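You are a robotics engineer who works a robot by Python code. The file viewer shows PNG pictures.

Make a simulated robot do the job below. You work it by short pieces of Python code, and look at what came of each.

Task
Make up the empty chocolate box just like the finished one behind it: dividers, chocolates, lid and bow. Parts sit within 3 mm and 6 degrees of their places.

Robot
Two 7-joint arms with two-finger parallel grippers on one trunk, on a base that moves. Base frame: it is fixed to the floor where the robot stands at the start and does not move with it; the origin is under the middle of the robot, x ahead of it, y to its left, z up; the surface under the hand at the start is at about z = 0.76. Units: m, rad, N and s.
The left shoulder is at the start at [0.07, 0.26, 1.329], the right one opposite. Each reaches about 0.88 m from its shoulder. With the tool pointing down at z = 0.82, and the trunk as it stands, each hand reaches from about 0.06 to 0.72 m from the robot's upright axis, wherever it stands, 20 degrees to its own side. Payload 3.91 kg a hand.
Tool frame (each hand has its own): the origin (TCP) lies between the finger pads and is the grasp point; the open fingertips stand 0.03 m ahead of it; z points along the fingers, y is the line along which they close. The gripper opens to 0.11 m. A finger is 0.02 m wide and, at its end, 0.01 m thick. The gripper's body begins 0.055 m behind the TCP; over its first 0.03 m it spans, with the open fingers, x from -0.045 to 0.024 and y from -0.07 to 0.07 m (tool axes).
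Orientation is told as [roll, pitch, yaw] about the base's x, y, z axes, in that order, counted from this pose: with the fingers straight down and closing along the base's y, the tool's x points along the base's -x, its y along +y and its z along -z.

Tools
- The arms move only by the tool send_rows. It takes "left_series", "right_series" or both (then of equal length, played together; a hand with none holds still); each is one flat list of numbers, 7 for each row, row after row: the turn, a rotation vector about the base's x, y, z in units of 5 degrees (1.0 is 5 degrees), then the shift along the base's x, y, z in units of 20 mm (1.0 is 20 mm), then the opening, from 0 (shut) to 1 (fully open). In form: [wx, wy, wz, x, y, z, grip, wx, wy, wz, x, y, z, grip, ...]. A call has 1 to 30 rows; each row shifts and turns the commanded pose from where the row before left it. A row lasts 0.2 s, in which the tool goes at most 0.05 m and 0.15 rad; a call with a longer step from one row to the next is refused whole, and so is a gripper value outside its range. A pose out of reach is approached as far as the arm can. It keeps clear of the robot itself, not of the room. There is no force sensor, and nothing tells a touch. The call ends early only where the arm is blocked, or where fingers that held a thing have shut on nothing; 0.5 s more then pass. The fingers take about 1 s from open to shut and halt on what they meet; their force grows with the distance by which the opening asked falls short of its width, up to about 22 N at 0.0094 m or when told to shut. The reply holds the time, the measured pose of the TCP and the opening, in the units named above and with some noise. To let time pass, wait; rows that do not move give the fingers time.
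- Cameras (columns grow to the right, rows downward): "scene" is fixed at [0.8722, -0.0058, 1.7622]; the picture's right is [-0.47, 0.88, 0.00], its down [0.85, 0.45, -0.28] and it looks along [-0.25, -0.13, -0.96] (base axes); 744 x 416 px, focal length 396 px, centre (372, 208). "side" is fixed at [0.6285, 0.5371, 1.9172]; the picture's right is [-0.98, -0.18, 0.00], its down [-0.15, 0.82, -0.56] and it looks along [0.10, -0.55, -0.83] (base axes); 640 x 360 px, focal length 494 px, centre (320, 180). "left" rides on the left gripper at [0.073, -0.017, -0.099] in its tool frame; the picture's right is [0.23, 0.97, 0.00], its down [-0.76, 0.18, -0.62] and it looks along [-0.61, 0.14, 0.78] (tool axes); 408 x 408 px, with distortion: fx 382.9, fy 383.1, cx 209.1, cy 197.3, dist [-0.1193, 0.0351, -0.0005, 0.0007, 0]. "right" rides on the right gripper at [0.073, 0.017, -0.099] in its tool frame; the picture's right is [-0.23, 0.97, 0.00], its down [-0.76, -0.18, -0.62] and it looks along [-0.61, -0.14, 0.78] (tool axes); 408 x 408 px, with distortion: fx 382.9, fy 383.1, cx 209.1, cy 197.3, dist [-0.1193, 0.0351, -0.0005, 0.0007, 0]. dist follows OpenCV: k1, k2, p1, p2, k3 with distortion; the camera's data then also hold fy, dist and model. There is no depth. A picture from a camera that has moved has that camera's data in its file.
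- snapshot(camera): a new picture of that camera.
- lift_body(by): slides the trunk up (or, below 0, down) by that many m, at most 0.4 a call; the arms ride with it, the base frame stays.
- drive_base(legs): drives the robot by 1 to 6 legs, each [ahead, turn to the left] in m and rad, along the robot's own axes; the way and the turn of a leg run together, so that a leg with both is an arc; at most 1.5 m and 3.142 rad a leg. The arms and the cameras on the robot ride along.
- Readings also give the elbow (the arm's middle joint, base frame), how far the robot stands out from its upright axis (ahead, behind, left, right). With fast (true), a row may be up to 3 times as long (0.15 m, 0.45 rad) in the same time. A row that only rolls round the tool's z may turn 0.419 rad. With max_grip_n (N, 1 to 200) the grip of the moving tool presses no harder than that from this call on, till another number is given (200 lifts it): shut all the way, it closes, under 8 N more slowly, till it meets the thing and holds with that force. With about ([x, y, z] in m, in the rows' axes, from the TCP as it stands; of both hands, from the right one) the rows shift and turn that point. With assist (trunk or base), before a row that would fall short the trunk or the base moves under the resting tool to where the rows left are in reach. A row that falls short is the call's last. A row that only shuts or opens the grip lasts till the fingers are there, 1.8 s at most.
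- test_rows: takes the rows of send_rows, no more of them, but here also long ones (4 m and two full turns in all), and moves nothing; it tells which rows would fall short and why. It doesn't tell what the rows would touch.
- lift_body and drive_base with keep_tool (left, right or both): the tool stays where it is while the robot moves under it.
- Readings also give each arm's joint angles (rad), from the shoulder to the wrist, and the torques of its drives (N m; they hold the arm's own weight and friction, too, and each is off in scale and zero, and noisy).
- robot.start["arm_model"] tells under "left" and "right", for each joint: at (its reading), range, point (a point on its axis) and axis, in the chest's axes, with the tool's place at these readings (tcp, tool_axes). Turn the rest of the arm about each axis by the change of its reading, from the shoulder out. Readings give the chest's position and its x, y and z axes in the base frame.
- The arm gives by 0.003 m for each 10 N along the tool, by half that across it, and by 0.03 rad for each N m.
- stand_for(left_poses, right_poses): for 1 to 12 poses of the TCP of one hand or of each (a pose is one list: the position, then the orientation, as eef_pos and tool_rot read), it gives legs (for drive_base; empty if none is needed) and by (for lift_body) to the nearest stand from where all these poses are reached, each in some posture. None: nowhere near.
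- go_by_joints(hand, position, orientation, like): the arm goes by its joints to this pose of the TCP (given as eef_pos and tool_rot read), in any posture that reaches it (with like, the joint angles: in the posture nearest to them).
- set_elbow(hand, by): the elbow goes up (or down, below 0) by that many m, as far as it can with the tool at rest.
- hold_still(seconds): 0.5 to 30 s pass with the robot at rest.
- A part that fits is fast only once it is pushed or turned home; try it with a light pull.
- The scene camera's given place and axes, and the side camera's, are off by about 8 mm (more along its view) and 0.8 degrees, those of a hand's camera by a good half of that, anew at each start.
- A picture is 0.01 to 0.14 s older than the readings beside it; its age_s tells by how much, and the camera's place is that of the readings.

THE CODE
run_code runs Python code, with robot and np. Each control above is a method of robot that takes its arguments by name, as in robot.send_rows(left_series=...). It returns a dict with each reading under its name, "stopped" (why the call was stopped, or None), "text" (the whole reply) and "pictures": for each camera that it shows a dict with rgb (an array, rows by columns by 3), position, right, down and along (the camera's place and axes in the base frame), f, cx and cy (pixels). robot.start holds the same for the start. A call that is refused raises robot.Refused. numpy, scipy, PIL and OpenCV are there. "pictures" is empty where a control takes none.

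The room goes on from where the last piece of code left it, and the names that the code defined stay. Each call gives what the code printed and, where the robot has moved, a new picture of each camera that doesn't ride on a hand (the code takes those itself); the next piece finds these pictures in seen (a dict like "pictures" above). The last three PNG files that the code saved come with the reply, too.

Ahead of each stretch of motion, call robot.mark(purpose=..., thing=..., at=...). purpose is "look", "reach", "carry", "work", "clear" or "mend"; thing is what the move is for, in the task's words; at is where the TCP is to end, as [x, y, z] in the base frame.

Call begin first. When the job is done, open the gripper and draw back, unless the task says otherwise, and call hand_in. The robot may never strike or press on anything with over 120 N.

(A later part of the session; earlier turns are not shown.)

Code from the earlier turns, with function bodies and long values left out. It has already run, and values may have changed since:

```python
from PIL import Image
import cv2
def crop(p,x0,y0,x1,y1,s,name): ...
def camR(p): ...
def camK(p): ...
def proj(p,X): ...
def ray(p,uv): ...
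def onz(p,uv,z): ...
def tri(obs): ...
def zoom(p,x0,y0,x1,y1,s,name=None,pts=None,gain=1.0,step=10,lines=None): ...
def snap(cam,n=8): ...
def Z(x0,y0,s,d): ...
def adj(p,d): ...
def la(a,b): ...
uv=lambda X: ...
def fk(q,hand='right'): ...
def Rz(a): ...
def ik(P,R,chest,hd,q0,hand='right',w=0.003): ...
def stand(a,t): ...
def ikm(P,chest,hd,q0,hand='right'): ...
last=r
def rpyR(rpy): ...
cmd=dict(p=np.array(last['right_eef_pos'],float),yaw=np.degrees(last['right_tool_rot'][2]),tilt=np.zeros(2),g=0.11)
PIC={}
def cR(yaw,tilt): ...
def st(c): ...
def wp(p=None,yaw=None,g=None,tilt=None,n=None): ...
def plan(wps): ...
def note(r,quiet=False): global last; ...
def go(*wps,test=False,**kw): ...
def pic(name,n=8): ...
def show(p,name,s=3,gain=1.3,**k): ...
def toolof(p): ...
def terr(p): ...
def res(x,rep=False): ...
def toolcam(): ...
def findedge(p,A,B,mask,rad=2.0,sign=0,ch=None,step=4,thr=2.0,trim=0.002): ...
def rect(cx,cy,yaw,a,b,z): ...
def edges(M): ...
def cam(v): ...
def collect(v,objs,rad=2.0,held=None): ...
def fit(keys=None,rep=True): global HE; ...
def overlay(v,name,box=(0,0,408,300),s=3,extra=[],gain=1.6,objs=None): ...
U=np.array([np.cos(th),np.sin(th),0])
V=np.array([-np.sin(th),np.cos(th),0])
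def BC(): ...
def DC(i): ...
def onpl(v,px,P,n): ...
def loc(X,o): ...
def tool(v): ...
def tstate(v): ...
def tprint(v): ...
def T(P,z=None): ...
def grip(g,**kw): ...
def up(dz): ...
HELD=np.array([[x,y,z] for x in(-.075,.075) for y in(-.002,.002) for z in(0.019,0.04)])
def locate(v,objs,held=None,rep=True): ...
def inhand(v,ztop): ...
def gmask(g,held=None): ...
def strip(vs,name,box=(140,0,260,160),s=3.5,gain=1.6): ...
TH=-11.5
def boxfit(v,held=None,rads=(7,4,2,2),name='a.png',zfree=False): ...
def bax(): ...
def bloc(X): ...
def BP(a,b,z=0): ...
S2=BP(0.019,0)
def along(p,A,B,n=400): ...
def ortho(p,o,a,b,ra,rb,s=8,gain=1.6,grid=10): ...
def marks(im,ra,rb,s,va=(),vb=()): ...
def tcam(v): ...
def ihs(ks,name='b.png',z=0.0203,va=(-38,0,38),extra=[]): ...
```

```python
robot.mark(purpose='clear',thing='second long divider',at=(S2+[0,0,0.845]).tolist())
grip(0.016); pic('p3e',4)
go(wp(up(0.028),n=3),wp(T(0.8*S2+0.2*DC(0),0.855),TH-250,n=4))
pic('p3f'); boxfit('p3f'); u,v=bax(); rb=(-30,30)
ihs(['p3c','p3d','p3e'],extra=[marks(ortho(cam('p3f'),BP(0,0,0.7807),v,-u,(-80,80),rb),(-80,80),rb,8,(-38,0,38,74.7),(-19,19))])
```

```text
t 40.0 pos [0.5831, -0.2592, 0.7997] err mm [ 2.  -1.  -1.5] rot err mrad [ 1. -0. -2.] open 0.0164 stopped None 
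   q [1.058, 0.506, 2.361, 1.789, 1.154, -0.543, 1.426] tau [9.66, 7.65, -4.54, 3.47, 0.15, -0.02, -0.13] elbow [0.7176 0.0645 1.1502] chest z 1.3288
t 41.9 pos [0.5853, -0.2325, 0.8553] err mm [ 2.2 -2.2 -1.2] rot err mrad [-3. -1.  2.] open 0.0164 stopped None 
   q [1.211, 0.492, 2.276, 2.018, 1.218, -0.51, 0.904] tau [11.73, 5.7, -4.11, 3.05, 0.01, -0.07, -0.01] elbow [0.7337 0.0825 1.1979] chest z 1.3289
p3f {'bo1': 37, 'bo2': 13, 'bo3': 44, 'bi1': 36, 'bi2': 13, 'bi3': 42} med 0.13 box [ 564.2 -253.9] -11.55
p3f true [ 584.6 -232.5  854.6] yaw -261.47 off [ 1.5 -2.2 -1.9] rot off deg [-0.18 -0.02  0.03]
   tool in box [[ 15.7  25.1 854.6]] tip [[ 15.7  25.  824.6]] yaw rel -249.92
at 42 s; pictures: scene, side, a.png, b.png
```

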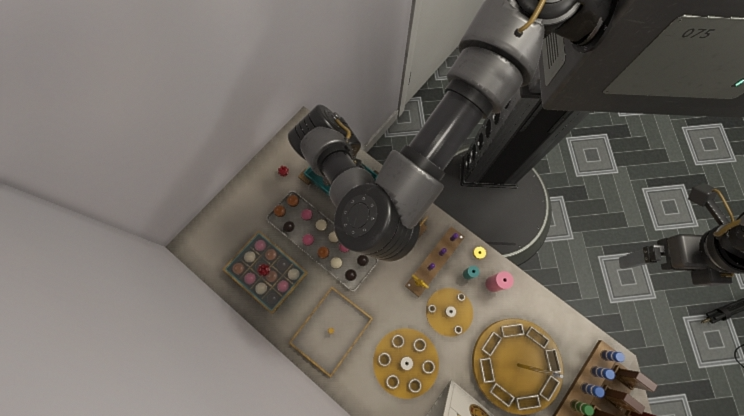

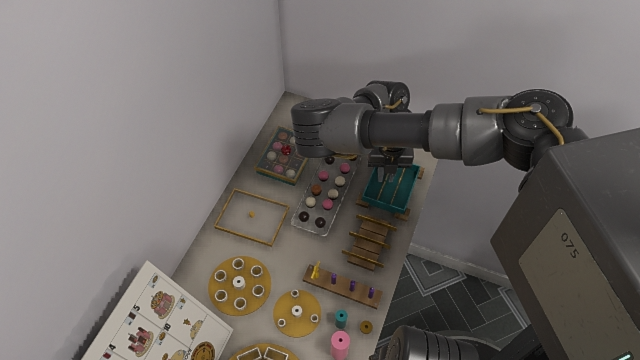

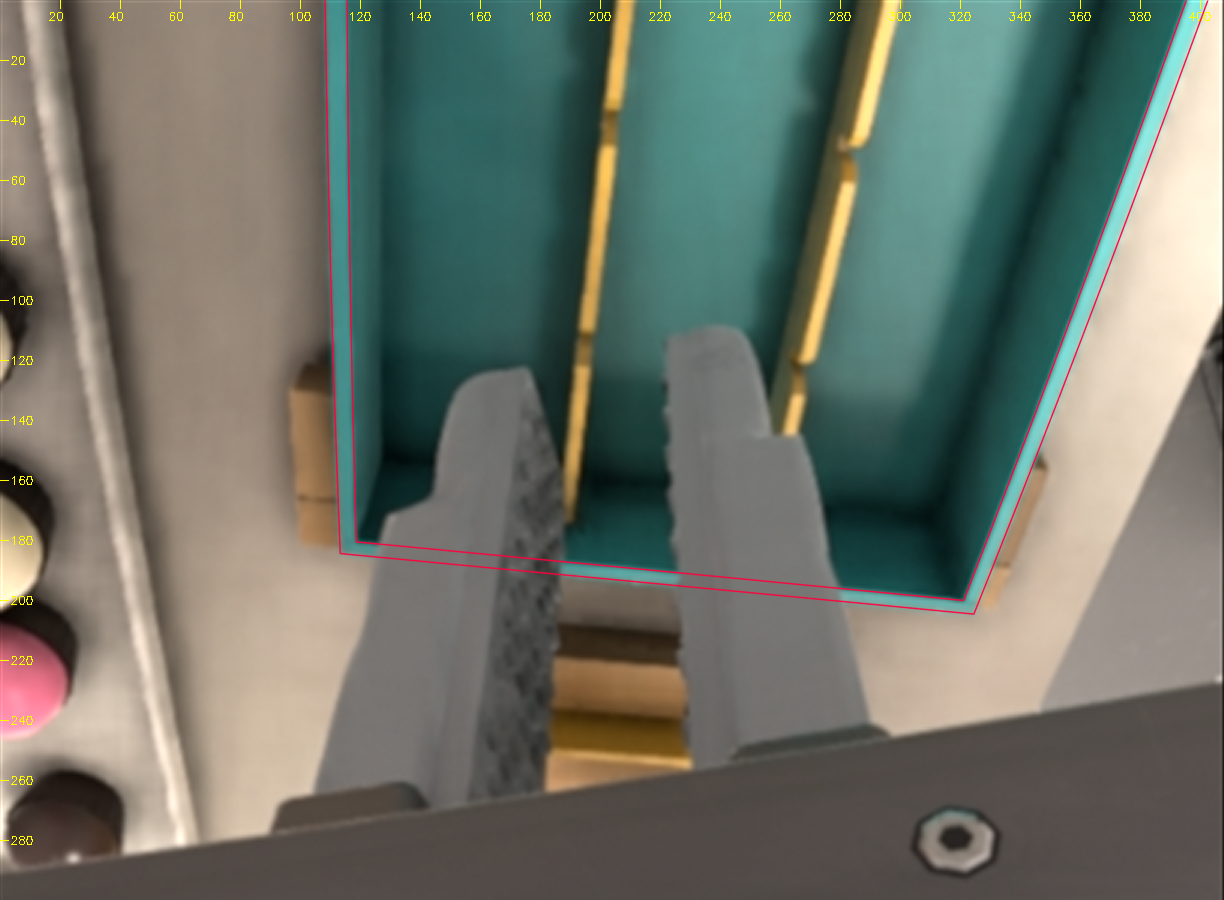

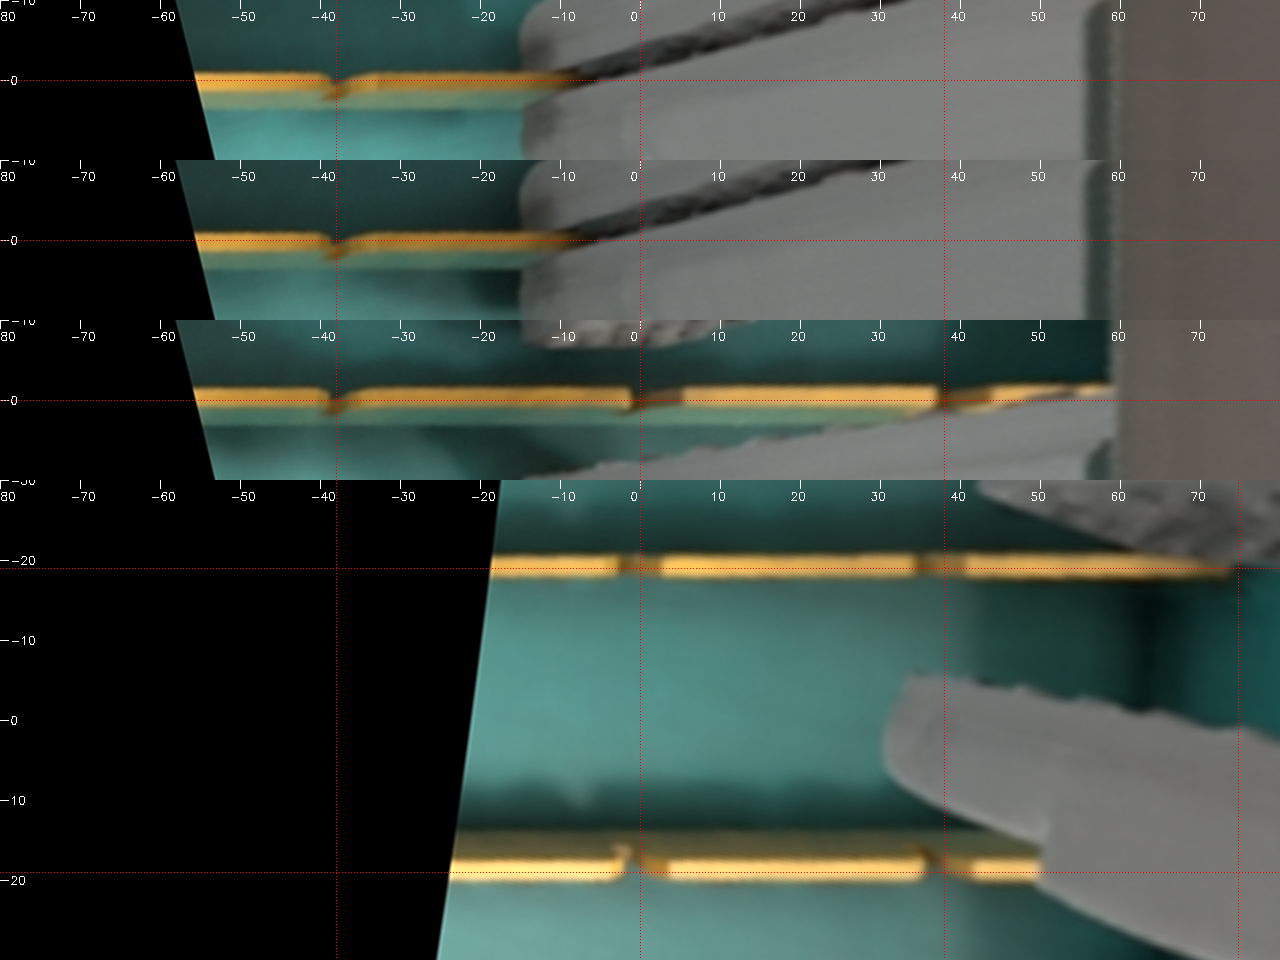

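```python
OFF=np.array([0.0018,-0.0005,-0.0015])
robot.mark(purpose='reach',thing='first short divider',at=(DC(0)+[0,0,0.8035]).tolist())
go(wp(T(DC(0)-0.0005*U,0.83),TH-180,g=0.024,n=10),wp(T(DC(0)-0.0005*U,0.8035),n=4),wp(n=1))
pic('g0a'); locate('g0a',['d0','d2','d4','bo','bi']); print(loc(tool('g0a')[0],DC(0))); overlay('g0a','a.png'); ihs(['g0a'],va=(-55.84,55.84))
```

```text
t 46.1 pos [0.5898, -0.1231, 0.8037] err mm [ 1.1 -0.7 -1.3] rot err mrad [ 4. -3. -1.] open 0.0229 stopped None 
   q [1.089, 0.072, 2.264, 2.03, 1.197, -0.716, 0.075] tau [12.64, 3.85, -3.38, 4.4, 0.08, -0.29, -0.1] elbow [0.6675 0.2177 1.1388] chest z 1.3291
g0a 242 {('bo', 2): 38, ('bi', 2): 38} d [ 0.3 -0.5  0.5  0.4  0.5  1.8] med 0.18
g0a true [ 589.9 -123.4  803.5] yaw -191.57 off [ 1.2 -1.  -1.5] rot off deg [ 0.12 -0.05 -0.07]
[[ -1.   -0.6 803.5]]
at 46 s; pictures: scene, side, a.png, b.png
```

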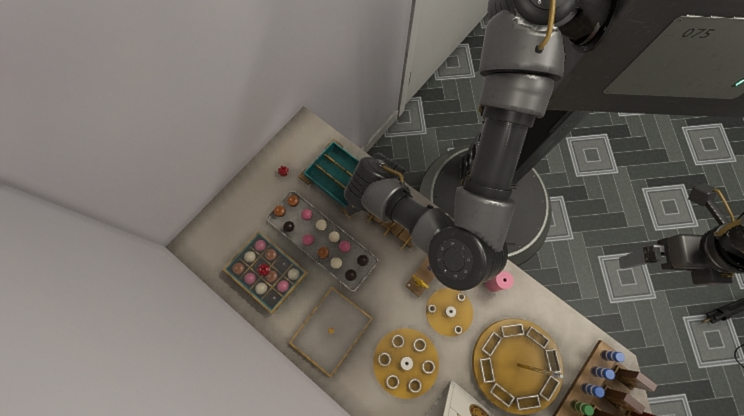

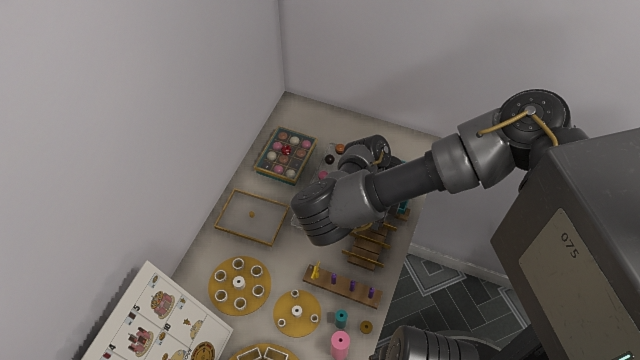

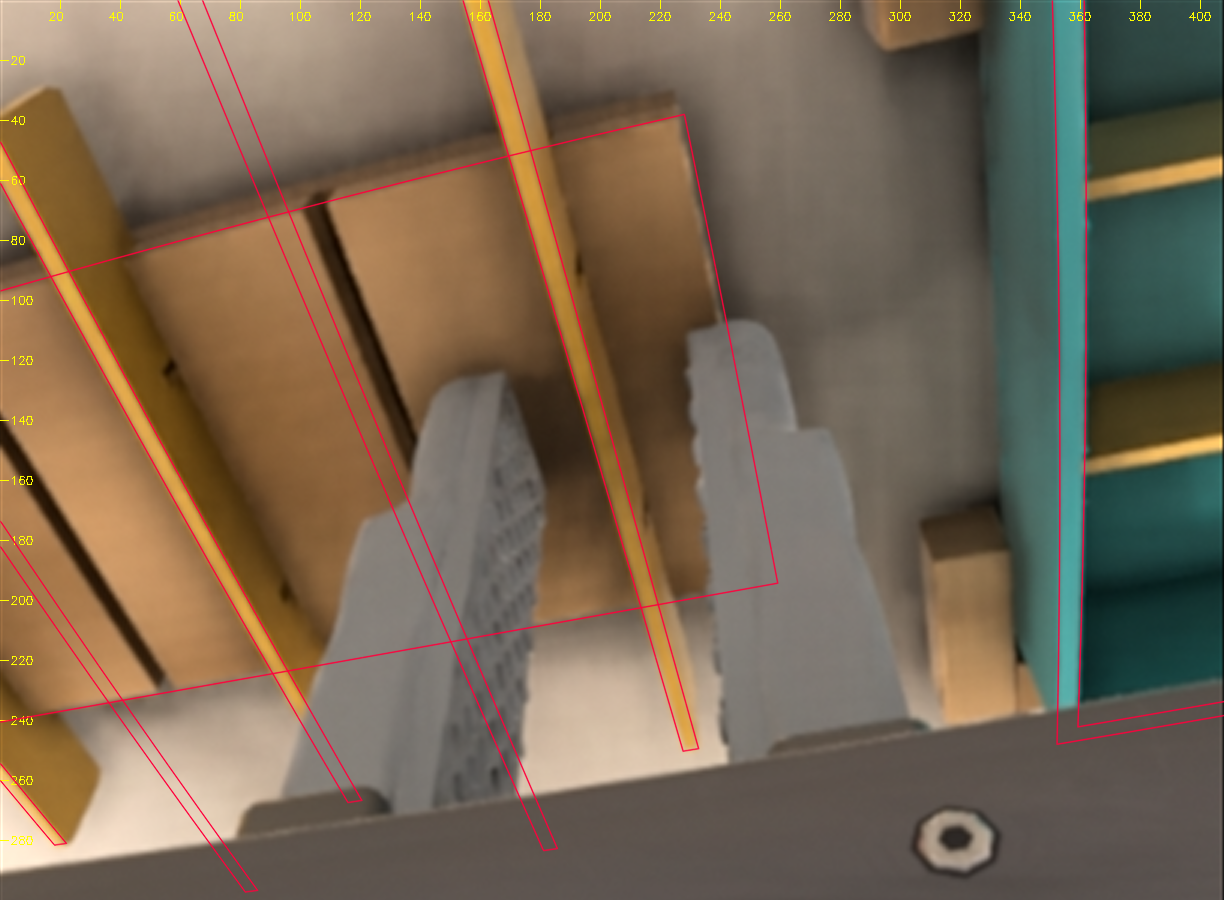

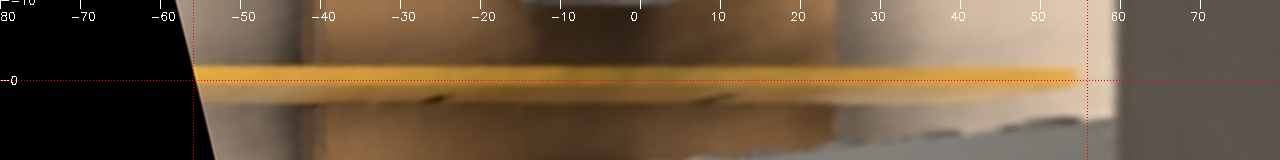

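```python
HS=np.array([[x,y,z] for x in(-.057,.057) for y in(-.002,.002) for z in(0.019,0.04)])
grip(0); pic('g0b',4)
S=BP(-0.001,-0.038)
robot.mark(purpose='carry',thing='first short divider',at=(S+[0,0,0.801]).tolist())
go(wp(up(0.012),n=2),wp(up(0.036),n=2),wp(T(0.5*(DC(0)+S),0.852),n=4),wp(T(S,0.842),n=4),wp(T(S,0.832),n=3),wp(n=1))
def boxo(v_,z=0.7807,rb=(-55,55)):
    u,v=bax(); return marks(ortho(cam(v_),BP(0,0,z),-u,-v,(-80,80),rb),(-80,80),rb,8,(-19,19),[t for t in(-38,0,38) if rb[0]<t<rb[1]])
pic('p0a'); boxfit('p0a',HS); inhand('p0a',0.0203); ihs(['g0a','g0b','p0a'],va=(-55.84,55.84),extra=[boxo('p0a',rb=(-15,55))])
```

```text
t 46.9 pos [0.5899, -0.123, 0.8032] err mm [ 1.2 -0.6 -1.8] rot err mrad [ 4. -3. -1.] open 0.0013 stopped None 
   q [1.087, 0.073, 2.264, 2.028, 1.197, -0.714, 0.075] tau [13.27, 3.57, -3.99, 4.93, -0.1, -0.17, -0.07] elbow [0.6703 0.218  1.1383] chest z 1.3291
t 50.2 pos [0.5552, -0.2924, 0.8305] err mm [ 1.4 -2.  -3. ] rot err mrad [ 4. -3. -3.] open 0.0012 stopped None 
   q [1.054, 0.632, 2.332, 1.843, 1.265, -0.511, -0.34] tau [8.06, 8.07, -4.1, 3.02, -0.08, -0.27, -0.02] elbow [0.7159 0.0172 1.1651] chest z 1.3291
p0a {'bo0': 40, 'bo2': 10, 'bo3': 33, 'bi0': 37, 'bi1': 12, 'bi2': 11, 'bi3': 30} med 0.16 box [ 564.3 -253.9] -11.76
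p0a true [ 554.9 -291.8  831.6] yaw -191.58 off [ 1.1 -1.4 -1.9] rot off deg [ 0.06 -0.   -0.08]
   tool in box [[ -1.4 -39.  831.6]] tip [[ -1.4 -39.  801.6]] yaw rel -179.83
in hand: edge y [-1.01 -0.89 -0.86 -0.87 -0.91 -0.85 -0.88 -0.78 -0.91 -0.91 -0.9  -0.88 -0.88] at x [14. 53.]
at 50 s; pictures: scene, side, a.png, b.png
```

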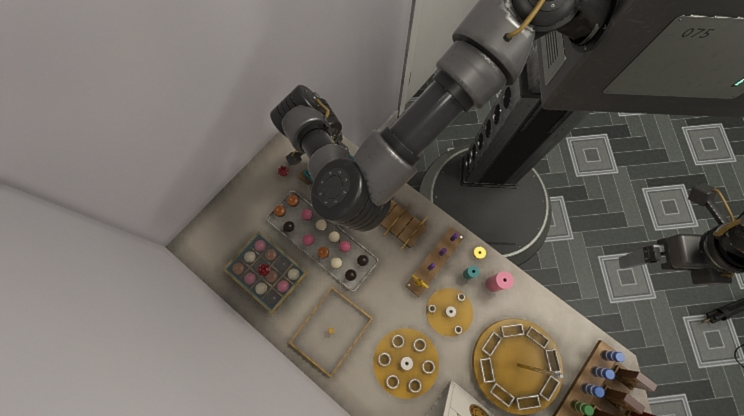

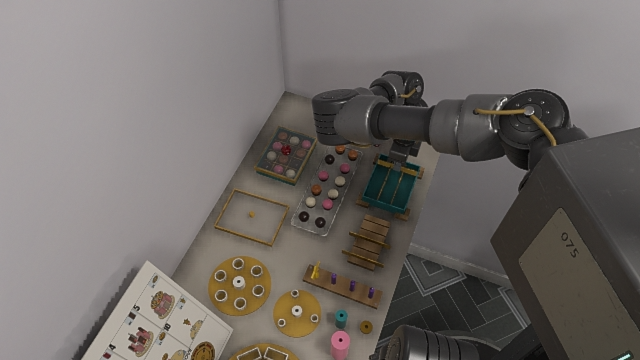

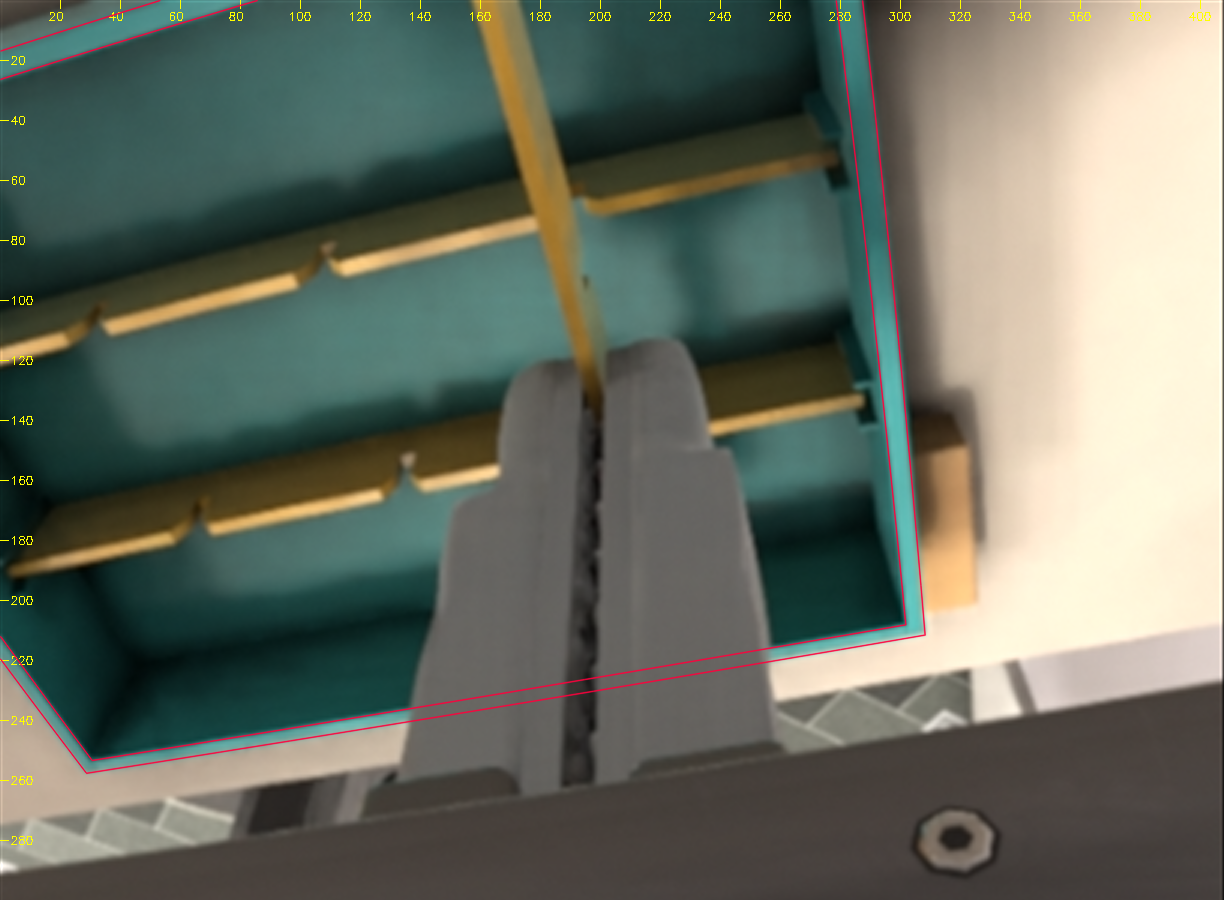

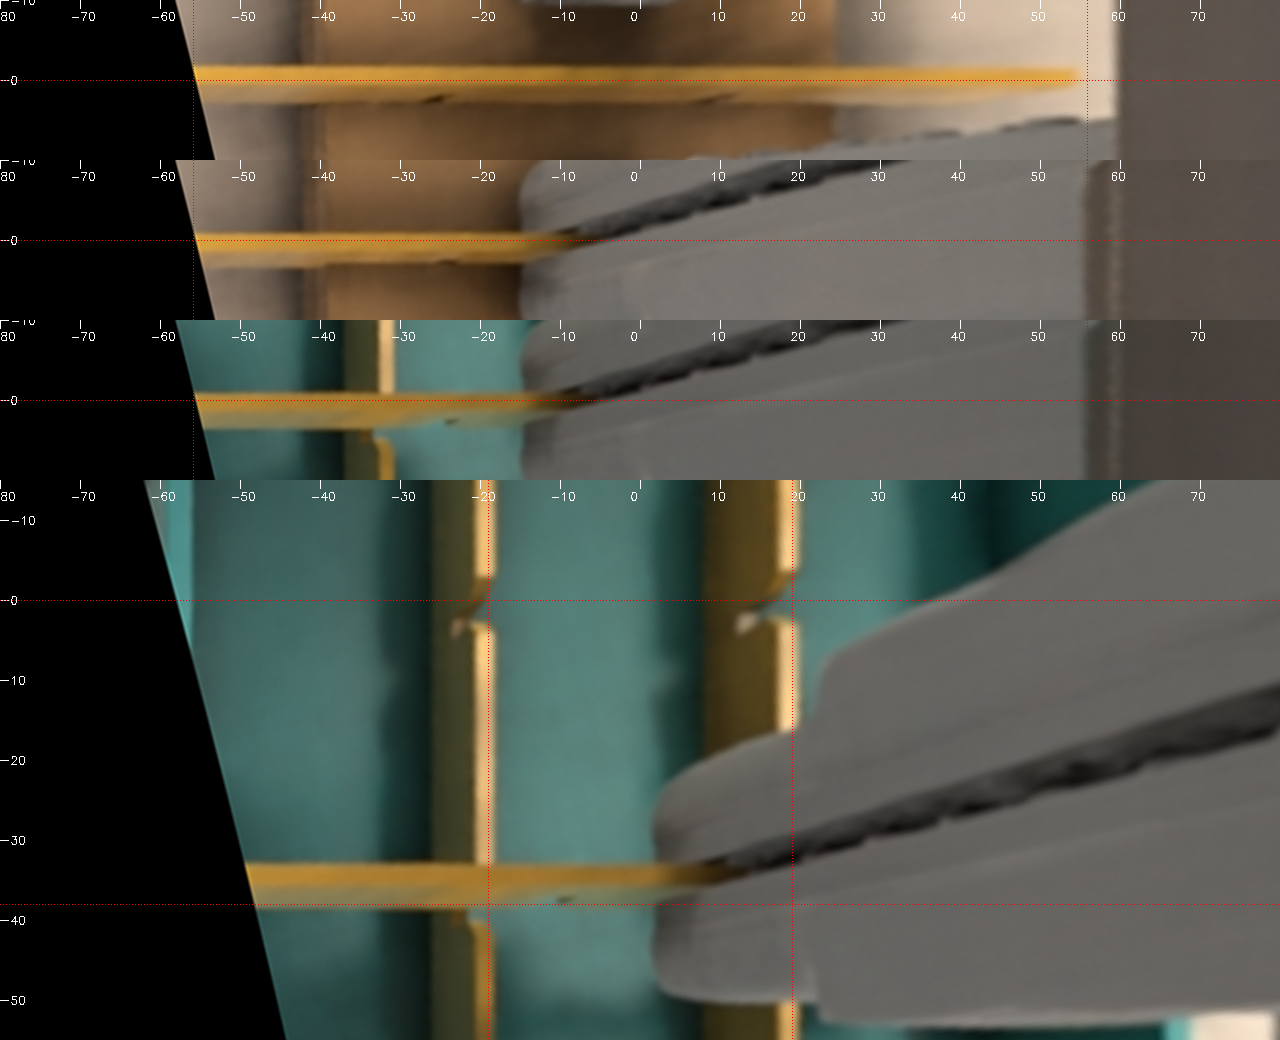

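```python
locate('g0b',['d2','d4','bo','bi'],HS); print(loc(tool('g0b')[0],DC(0)))
a=[zoom(PIC[k],170,60,215,125,9,gain=1.8) for k in('g0a','g0b','p0a')]
b=[zoom(PIC[k],0,15,45,80,9,gain=1.8) for k in('g0a','g0b','p0a')]
Image.fromarray(np.vstack([np.hstack(a),np.hstack(b)])).save('a.png')
def shift(v1,v2,z,ra,rb):
    A,B=[ortho(tcam(k),[0,0,z],[1,0,0],[0,1,0],ra,rb,4,1.0,grid=1000).astype(np.float32).mean(2) for k in(v1,v2)]
    Wm=np.eye(2,3,dtype=np.float32); cc,Wm=cv2.findTransformECC(A,B,Wm,cv2.MOTION_TRANSLATION); return np.round(Wm[:,2]/4,2),cc
print(shift('g0a','g0b',0.0325,(20,62),(-68,-15)),shift('g0a','g0b',0.0325,(20,50),(8,40)))
```

```text
g0b 178 {('bo', 2): 38, ('bi', 2): 37} d [ 0.4 -0.8  0.4  0.9 -0.3  1. ] med 0.19
g0b true [ 590.3 -123.4  802.9] yaw -191.54 off [ 1.6 -1.  -2.1] rot off deg [ 0.23 -0.1  -0.04]
[[ -0.6  -0.5 802.9]]
(array([-0.05, -0.03], dtype=float32), 0.9966831523116932) (array([-0.05,  0.18], dtype=float32), 0.9930366122285258)
at 50 s; pictures: a.png
```

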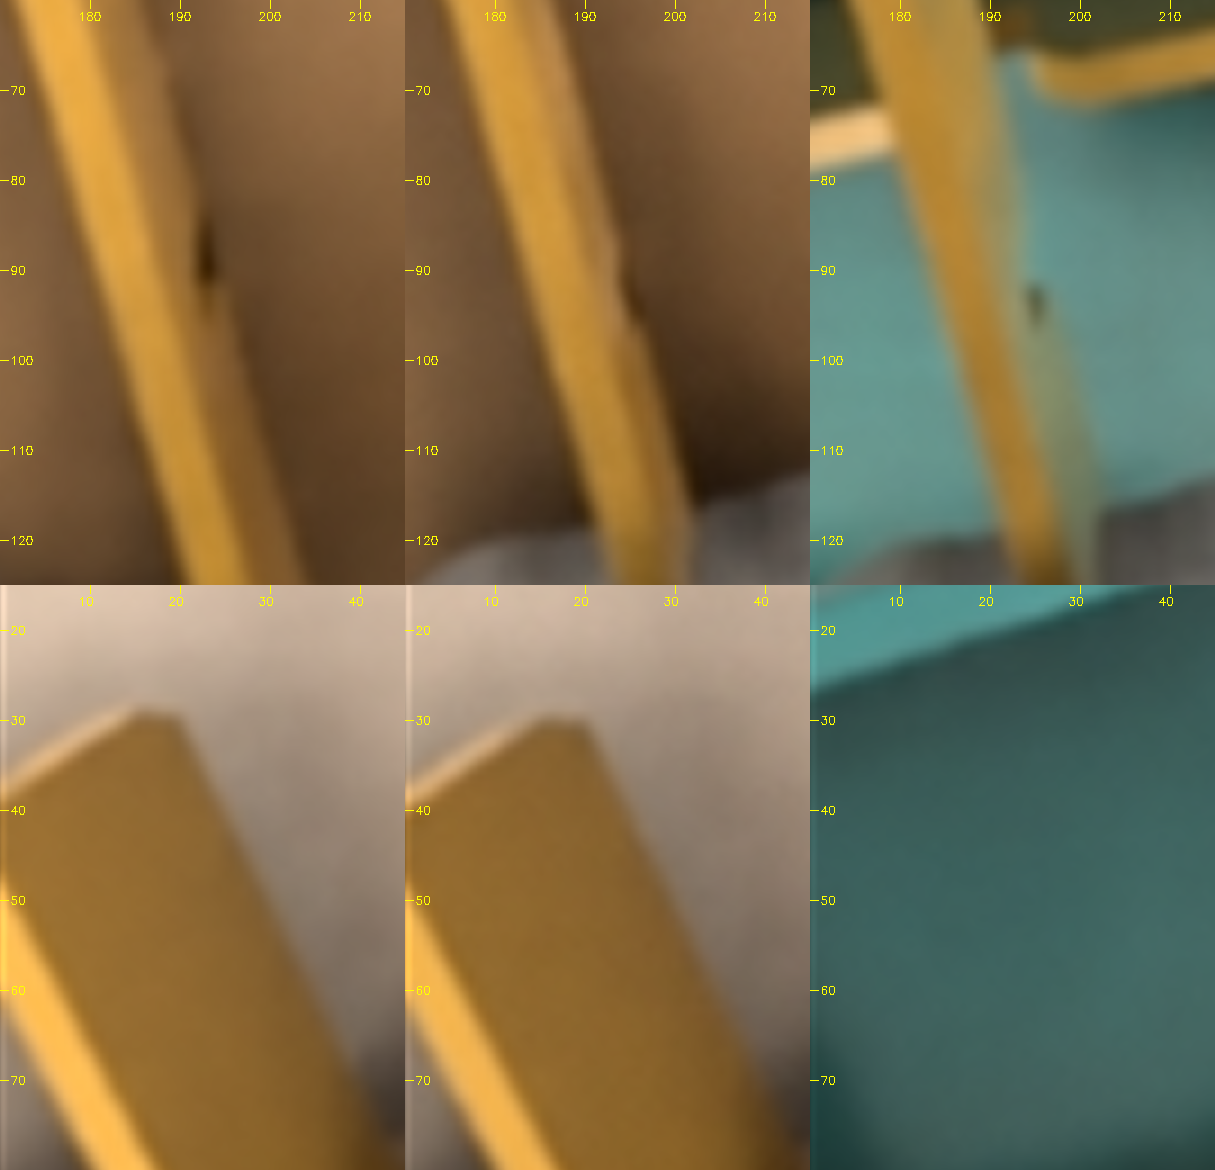

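```python
tc=toolcam(); print(np.round(onz(tc,[(193.3,92.3),(195.3,96)],0.0293)*1000,1)); print(np.round(onz(tc,[(157,0),(165,0)],0.020)*1000,1))
Image.fromarray(np.hstack([zoom(PIC[k],148,-2,180,22,12,gain=1.8) for k in('g0a','g0b','p0a')])).save('a.png')
```

```text
[[20.6  1.  29.3]
 [19.   1.3 29.3]]
[[55.8 -1.  20. ]
 [55.2  1.4 20. ]]
at 50 s; pictures: a.png
```

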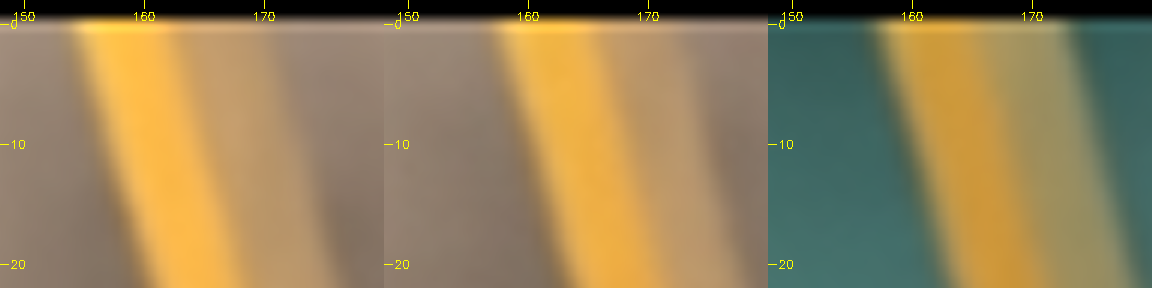

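```python
c=0.0012*U+0.001*V
go(wp(up(-0.0015)+c,cmd['yaw']-0.1,n=2),wp(up(-0.007)+c,n=3))
pic('p0b',6); boxfit('p0b',HS,name=None); ihs(['p0a','p0b'],va=(-55.84,55.84),extra=[boxo('p0b',rb=(-15,55))])
```

```text
t 51.5 pos [0.5578, -0.2903, 0.8252] err mm [ 2.6 -0.6 -1.3] rot err mrad [ 4. -3.  1.] open 0.0012 stopped None 
   q [1.045, 0.621, 2.344, 1.826, 1.25, -0.518, -0.318] tau [7.85, 8.89, -4.3, 3.15, -0.05, -0.24, -0.06] elbow [0.716  0.0221 1.1616] chest z 1.3291
p0b {'bo0': 41, 'bo1': 9, 'bo2': 10, 'bo3': 33, 'bi0': 40, 'bi1': 15, 'bi2': 11, 'bi3': 30} med 0.21 box [ 564.4 -253.3] -11.72
p0b true [ 556.8 -289.4  824.9] yaw -191.53 off [ 1.6  0.3 -1.6] rot off deg [ 0.22 -0.08  0.07]
   tool in box [[ -0.1 -36.9 824.9]] tip [[ -0.1 -36.8 794.9]] yaw rel -179.81
at 52 s; pictures: scene, side, b.png
```

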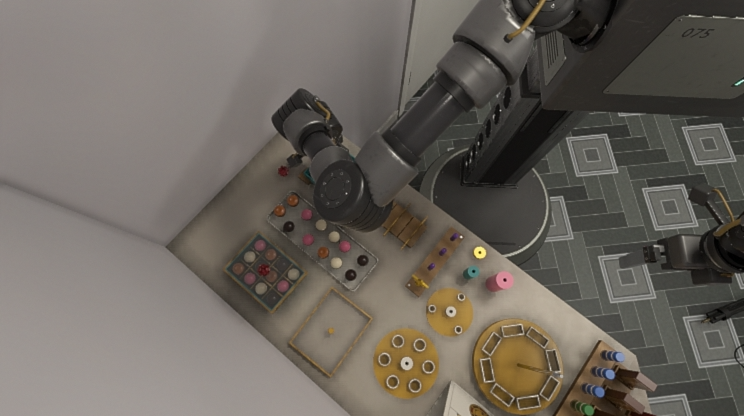

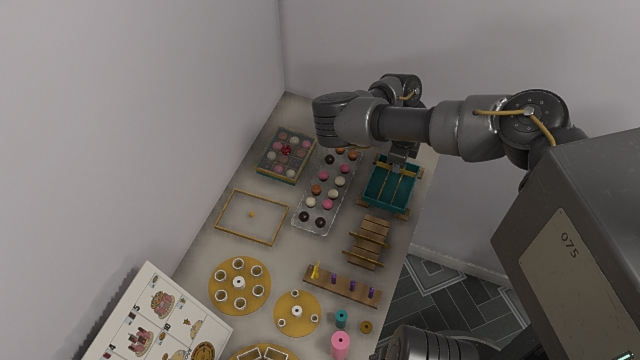

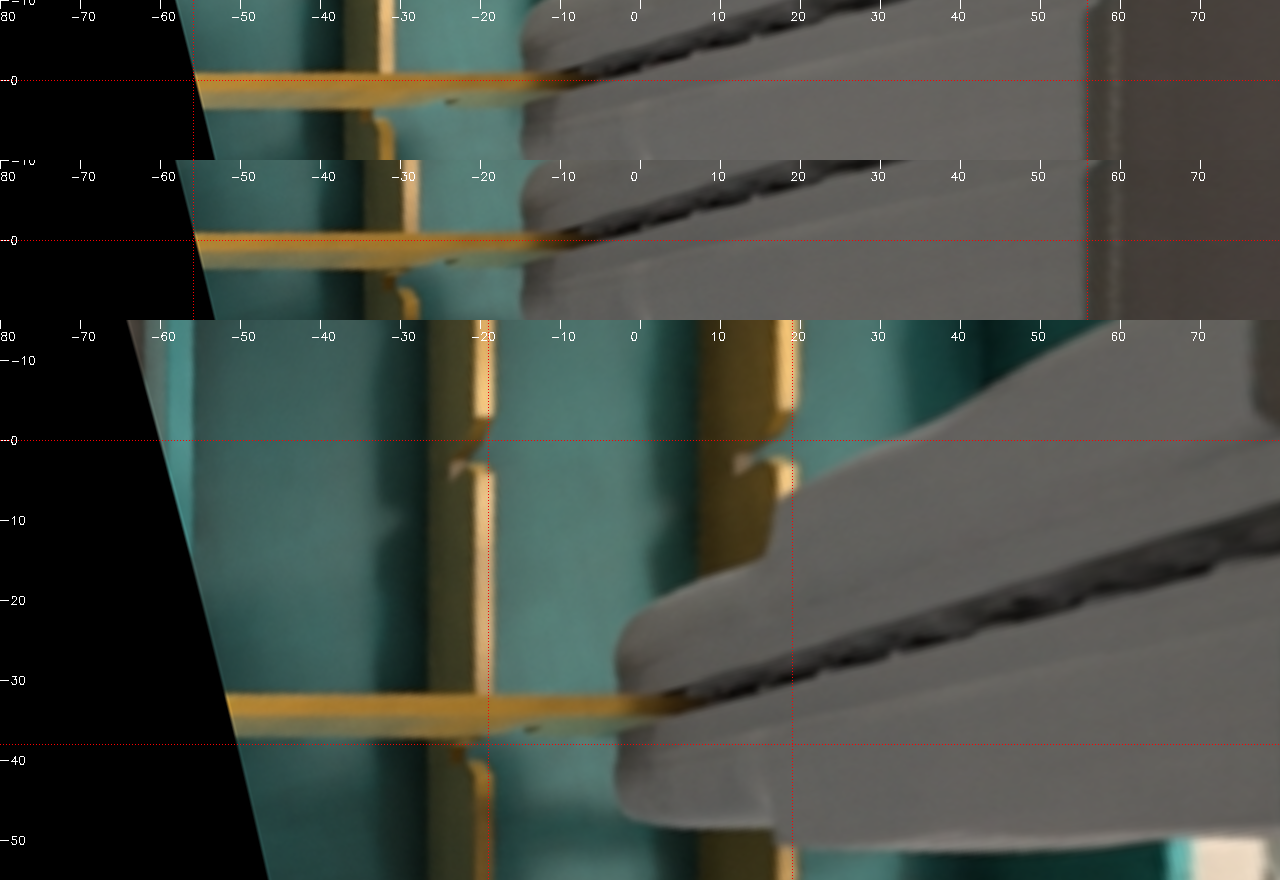

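```python
c=-0.0004*V
go(wp(up(-0.005)+c,cmd['yaw']-0.1,n=2),wp(up(-0.019)+c,n=5))
pic('p0c',6); boxfit('p0c',HS,name=None); ihs(['p0b','p0c'],va=(-55.84,55.84),extra=[boxo('p0c',rb=(-15,55))])
```

```text
t 53.3 pos [0.5571, -0.2914, 0.8049] err mm [ 2.  -1.3 -2.6] rot err mrad [ 4. -3.  1.] open 0.0012 stopped None 
   q [1.005, 0.609, 2.388, 1.766, 1.204, -0.538, -0.251] tau [7.79, 8.35, -4.34, 3.22, -0.06, -0.22, -0.03] elbow [0.7122 0.0214 1.1507] chest z 1.3291
p0c {'bo0': 40, 'bo2': 1, 'bi0': 39, 'bi1': 17, 'bi2': 2} med 0.17 box [ 565.8 -253.8] -11.57
p0c true [ 557.7 -290.7  805.1] yaw -191.52 off [ 2.6 -0.6 -2.4] rot off deg [ 0.17 -0.24  0.18]
   tool in box [[ -0.5 -37.7 805.1]] tip [[ -0.4 -37.6 775.1]] yaw rel -179.95
at 53 s; pictures: scene, side, b.png
```

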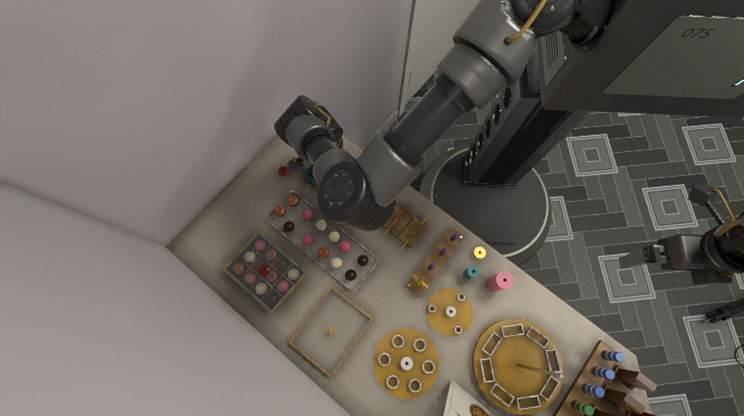

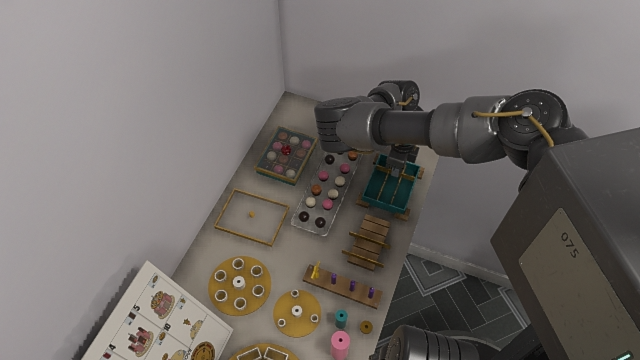

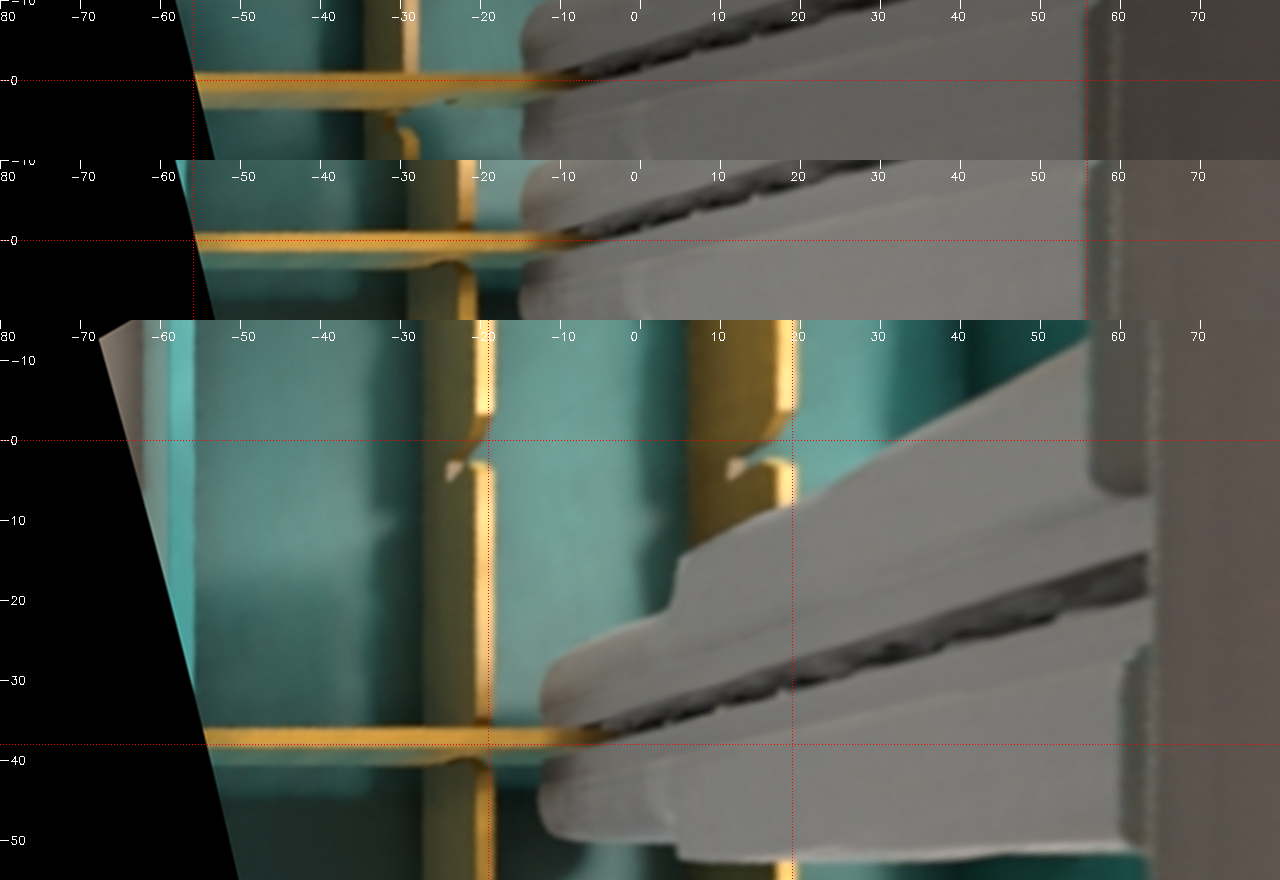

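```python
go(wp(up(0.8012-cmd['p'][2])-0.0005*U,n=3))
pic('p0d',2); tprint('p0d'); zz=0.5*(tool('p0d')[0][2]+last['right_eef_pos'][2])
assert zz<0.8022
robot.mark(purpose='clear',thing='first short divider',at=(S+[0,0,0.84]).tolist())
grip(0.02); pic('p0e',6); boxfit('p0e',name=None); im=boxo('p0e',rb=(-15,55))
robot.mark(purpose='reach',thing='second short divider',at=(DC(2)+[0,0,0.8035]).tolist())
G=DC(2)+0.0015*U
go(wp(up(0.03),n=3),wp(T(0.5*(S+G),0.85),n=5),wp(T(G,0.826),TH-180,n=5),wp(T(G,0.8035),n=4),wp(n=1))
pic('g2a'); locate('g2a',['d2','d4']); print(loc(tool('g2a')[0],DC(2))); ihs(['p0e','g2a'],va=(-55.84,55.84),extra=[im])
```

```text
t 54.3 pos [0.5563, -0.2919, 0.8002] err mm [ 1.7 -1.9 -1. ] rot err mrad [ 2. -2.  1.] open 0.0012 stopped None 
   q [0.993, 0.606, 2.398, 1.751, 1.192, -0.541, -0.236] tau [8.63, 7.53, -4.19, 2.14, 0.17, -0.38, -0.06] elbow [0.7077 0.0234 1.1467] chest z 1.3292
p0d true [ 554.5 -290.8  800.6] yaw -191.57 off [-0.1 -0.8 -0.6] rot off deg [ 0.11 -0.01  0.13]
t 54.8 pos [0.556, -0.2913, 0.7983] err mm [ 1.4 -1.3 -2.9] rot err mrad [ 2. -0.  3.] open 0.0204 stopped None 
   q [0.991, 0.604, 2.4, 1.749, 1.19, -0.543, -0.232] tau [8.19, 8.4, -4.59, 3.24, 0.05, -0.12, -0.08] elbow [0.7071 0.0231 1.1453] chest z 1.3291
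p0e {'bo0': 38, 'bi0': 38, 'bi1': 17} med 0.2 box [ 564.9 -253.9] -11.79
p0e true [ 556.4 -290.9  799.7] yaw -191.58 off [ 1.8 -1.  -1.5] rot off deg [ 0.14 -0.16  0.12]
   tool in box [[ -0.7 -38.  799.7]] tip [[ -0.7 -37.9 769.7]] yaw rel -179.79
t 58.5 pos [0.6046, -0.0696, 0.8035] err mm [ 2.6 -1.7 -1.5] rot err mrad [ 2. -0. -3.] open 0.0204 stopped None 
   q [1.143, -0.096, 2.264, 2.054, 1.094, -0.707, 0.278] tau [14.56, 1.45, -3.29, 4.37, -0.03, -0.3, -0.02] elbow [0.6385 0.2766 1.1519] chest z 1.329
g2a 148 {} d [-0.1 -0.  -0.4 -0.3 -0.6  0.6] med 0.21
g2a true [604.5 -69.4 803.7] yaw -191.57 off [ 2.5 -1.5 -1.3] rot off deg [ 0.03 -0.13 -0.07]
[[  2.4  -0.8 803.7]]
at 59 s; pictures: scene, side, b.png
```

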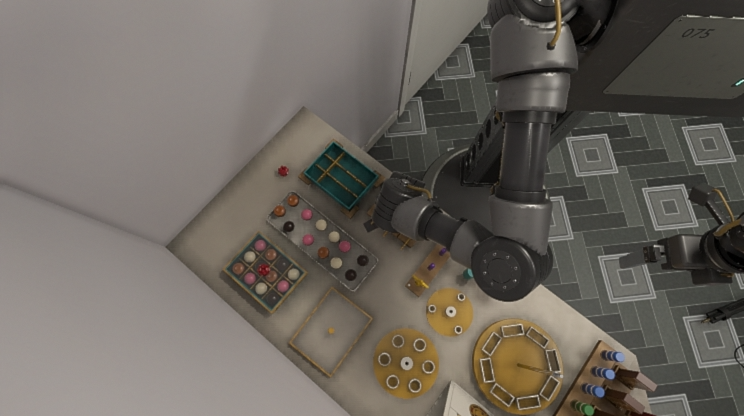

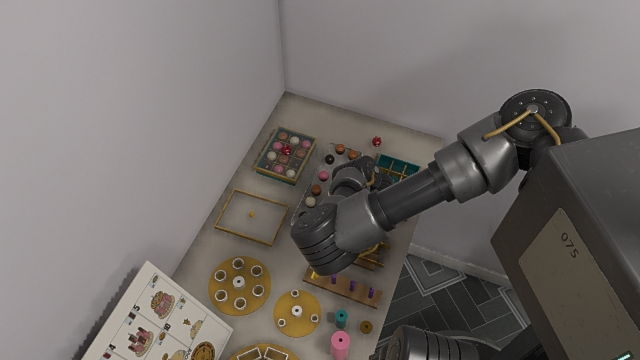

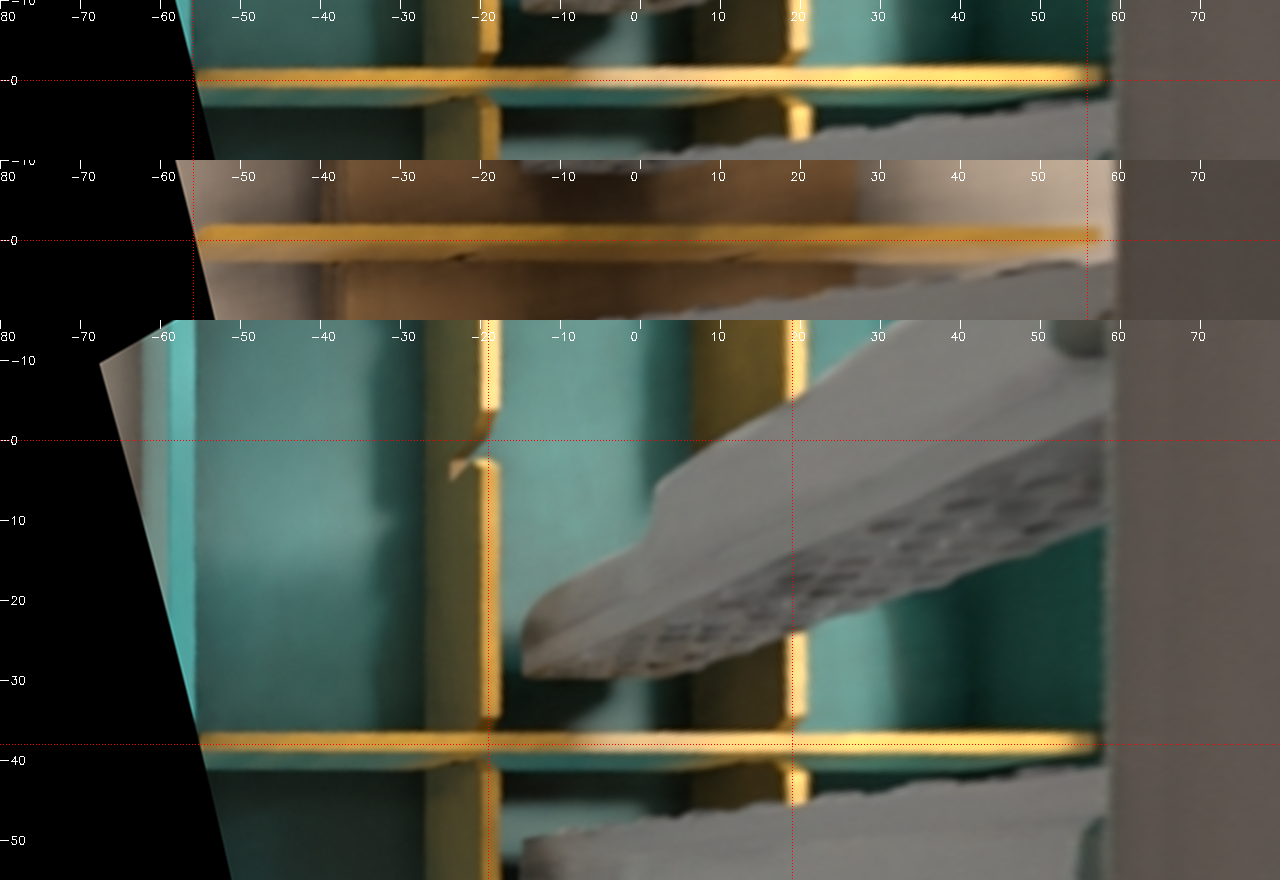

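```python
go(wp(up(0)+0.0006*V,g=0.012,n=1),wp(g=0,n=1)); pic('g2b',4)
S=BP(0.0022,0.0006)
robot.mark(purpose='carry',thing='second short divider',at=(S+[0,0,0.801]).tolist())
go(wp(up(0.012),n=2),wp(up(0.036),n=2),wp(T(0.5*(DC(2)+S),0.852),n=4),wp(T(S,0.842),TH-180.15,n=4),wp(T(S,0.832),n=3),wp(n=1))
pic('p2a'); boxfit('p2a',HS,name=None); inhand('p2a',0.0203); ihs(['g2a','g2b','p2a'],va=(-55.84,55.84),extra=[boxo('p2a',rb=(-45,45))])
```

```text
t 59.5 pos [0.6031, -0.07, 0.8035] err mm [ 1.  -2.7 -1.5] rot err mrad [ 2. -0. -3.] open 0.0013 stopped None 
   q [1.143, -0.099, 2.264, 2.054, 1.093, -0.709, 0.283] tau [15.0, 1.55, -3.15, 4.51, 0.03, -0.11, -0.09] elbow [0.641  0.2785 1.1539] chest z 1.329
t 62.8 pos [0.5669, -0.2567, 0.8319] err mm [ 1.5 -3.4 -1.6] rot err mrad [ 2. -0. -0.] open 0.0013 stopped None 
   q [1.112, 0.545, 2.33, 1.927, 1.227, -0.538, -0.312] tau [9.06, 6.69, -4.21, 3.15, 0.01, -0.24, -0.03] elbow [0.7228 0.0558 1.1723] chest z 1.3292
p2a {'bo0': 39, 'bo1': 14, 'bo2': 38, 'bo3': 31, 'bi0': 37, 'bi1': 19, 'bi2': 38, 'bi3': 30} med 0.16 box [ 564.1 -253.1] -11.65
p2a true [ 566.7 -254.2  832.1] yaw -191.59 off [ 1.3 -1.  -1.4] rot off deg [ 0.1  -0.02  0.06]
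   tool in box [[  2.7  -0.6 832.1]] tip [[  2.7  -0.5 802.1]] yaw rel -179.95
in hand: edge y [-0.98 -0.91 -0.9  -0.92 -0.93 -0.91 -0.82 -0.98 -0.92 -0.92 -0.9  -0.9  -0.89] at x [14. 53.]
at 63 s; pictures: scene, side, b.png
```

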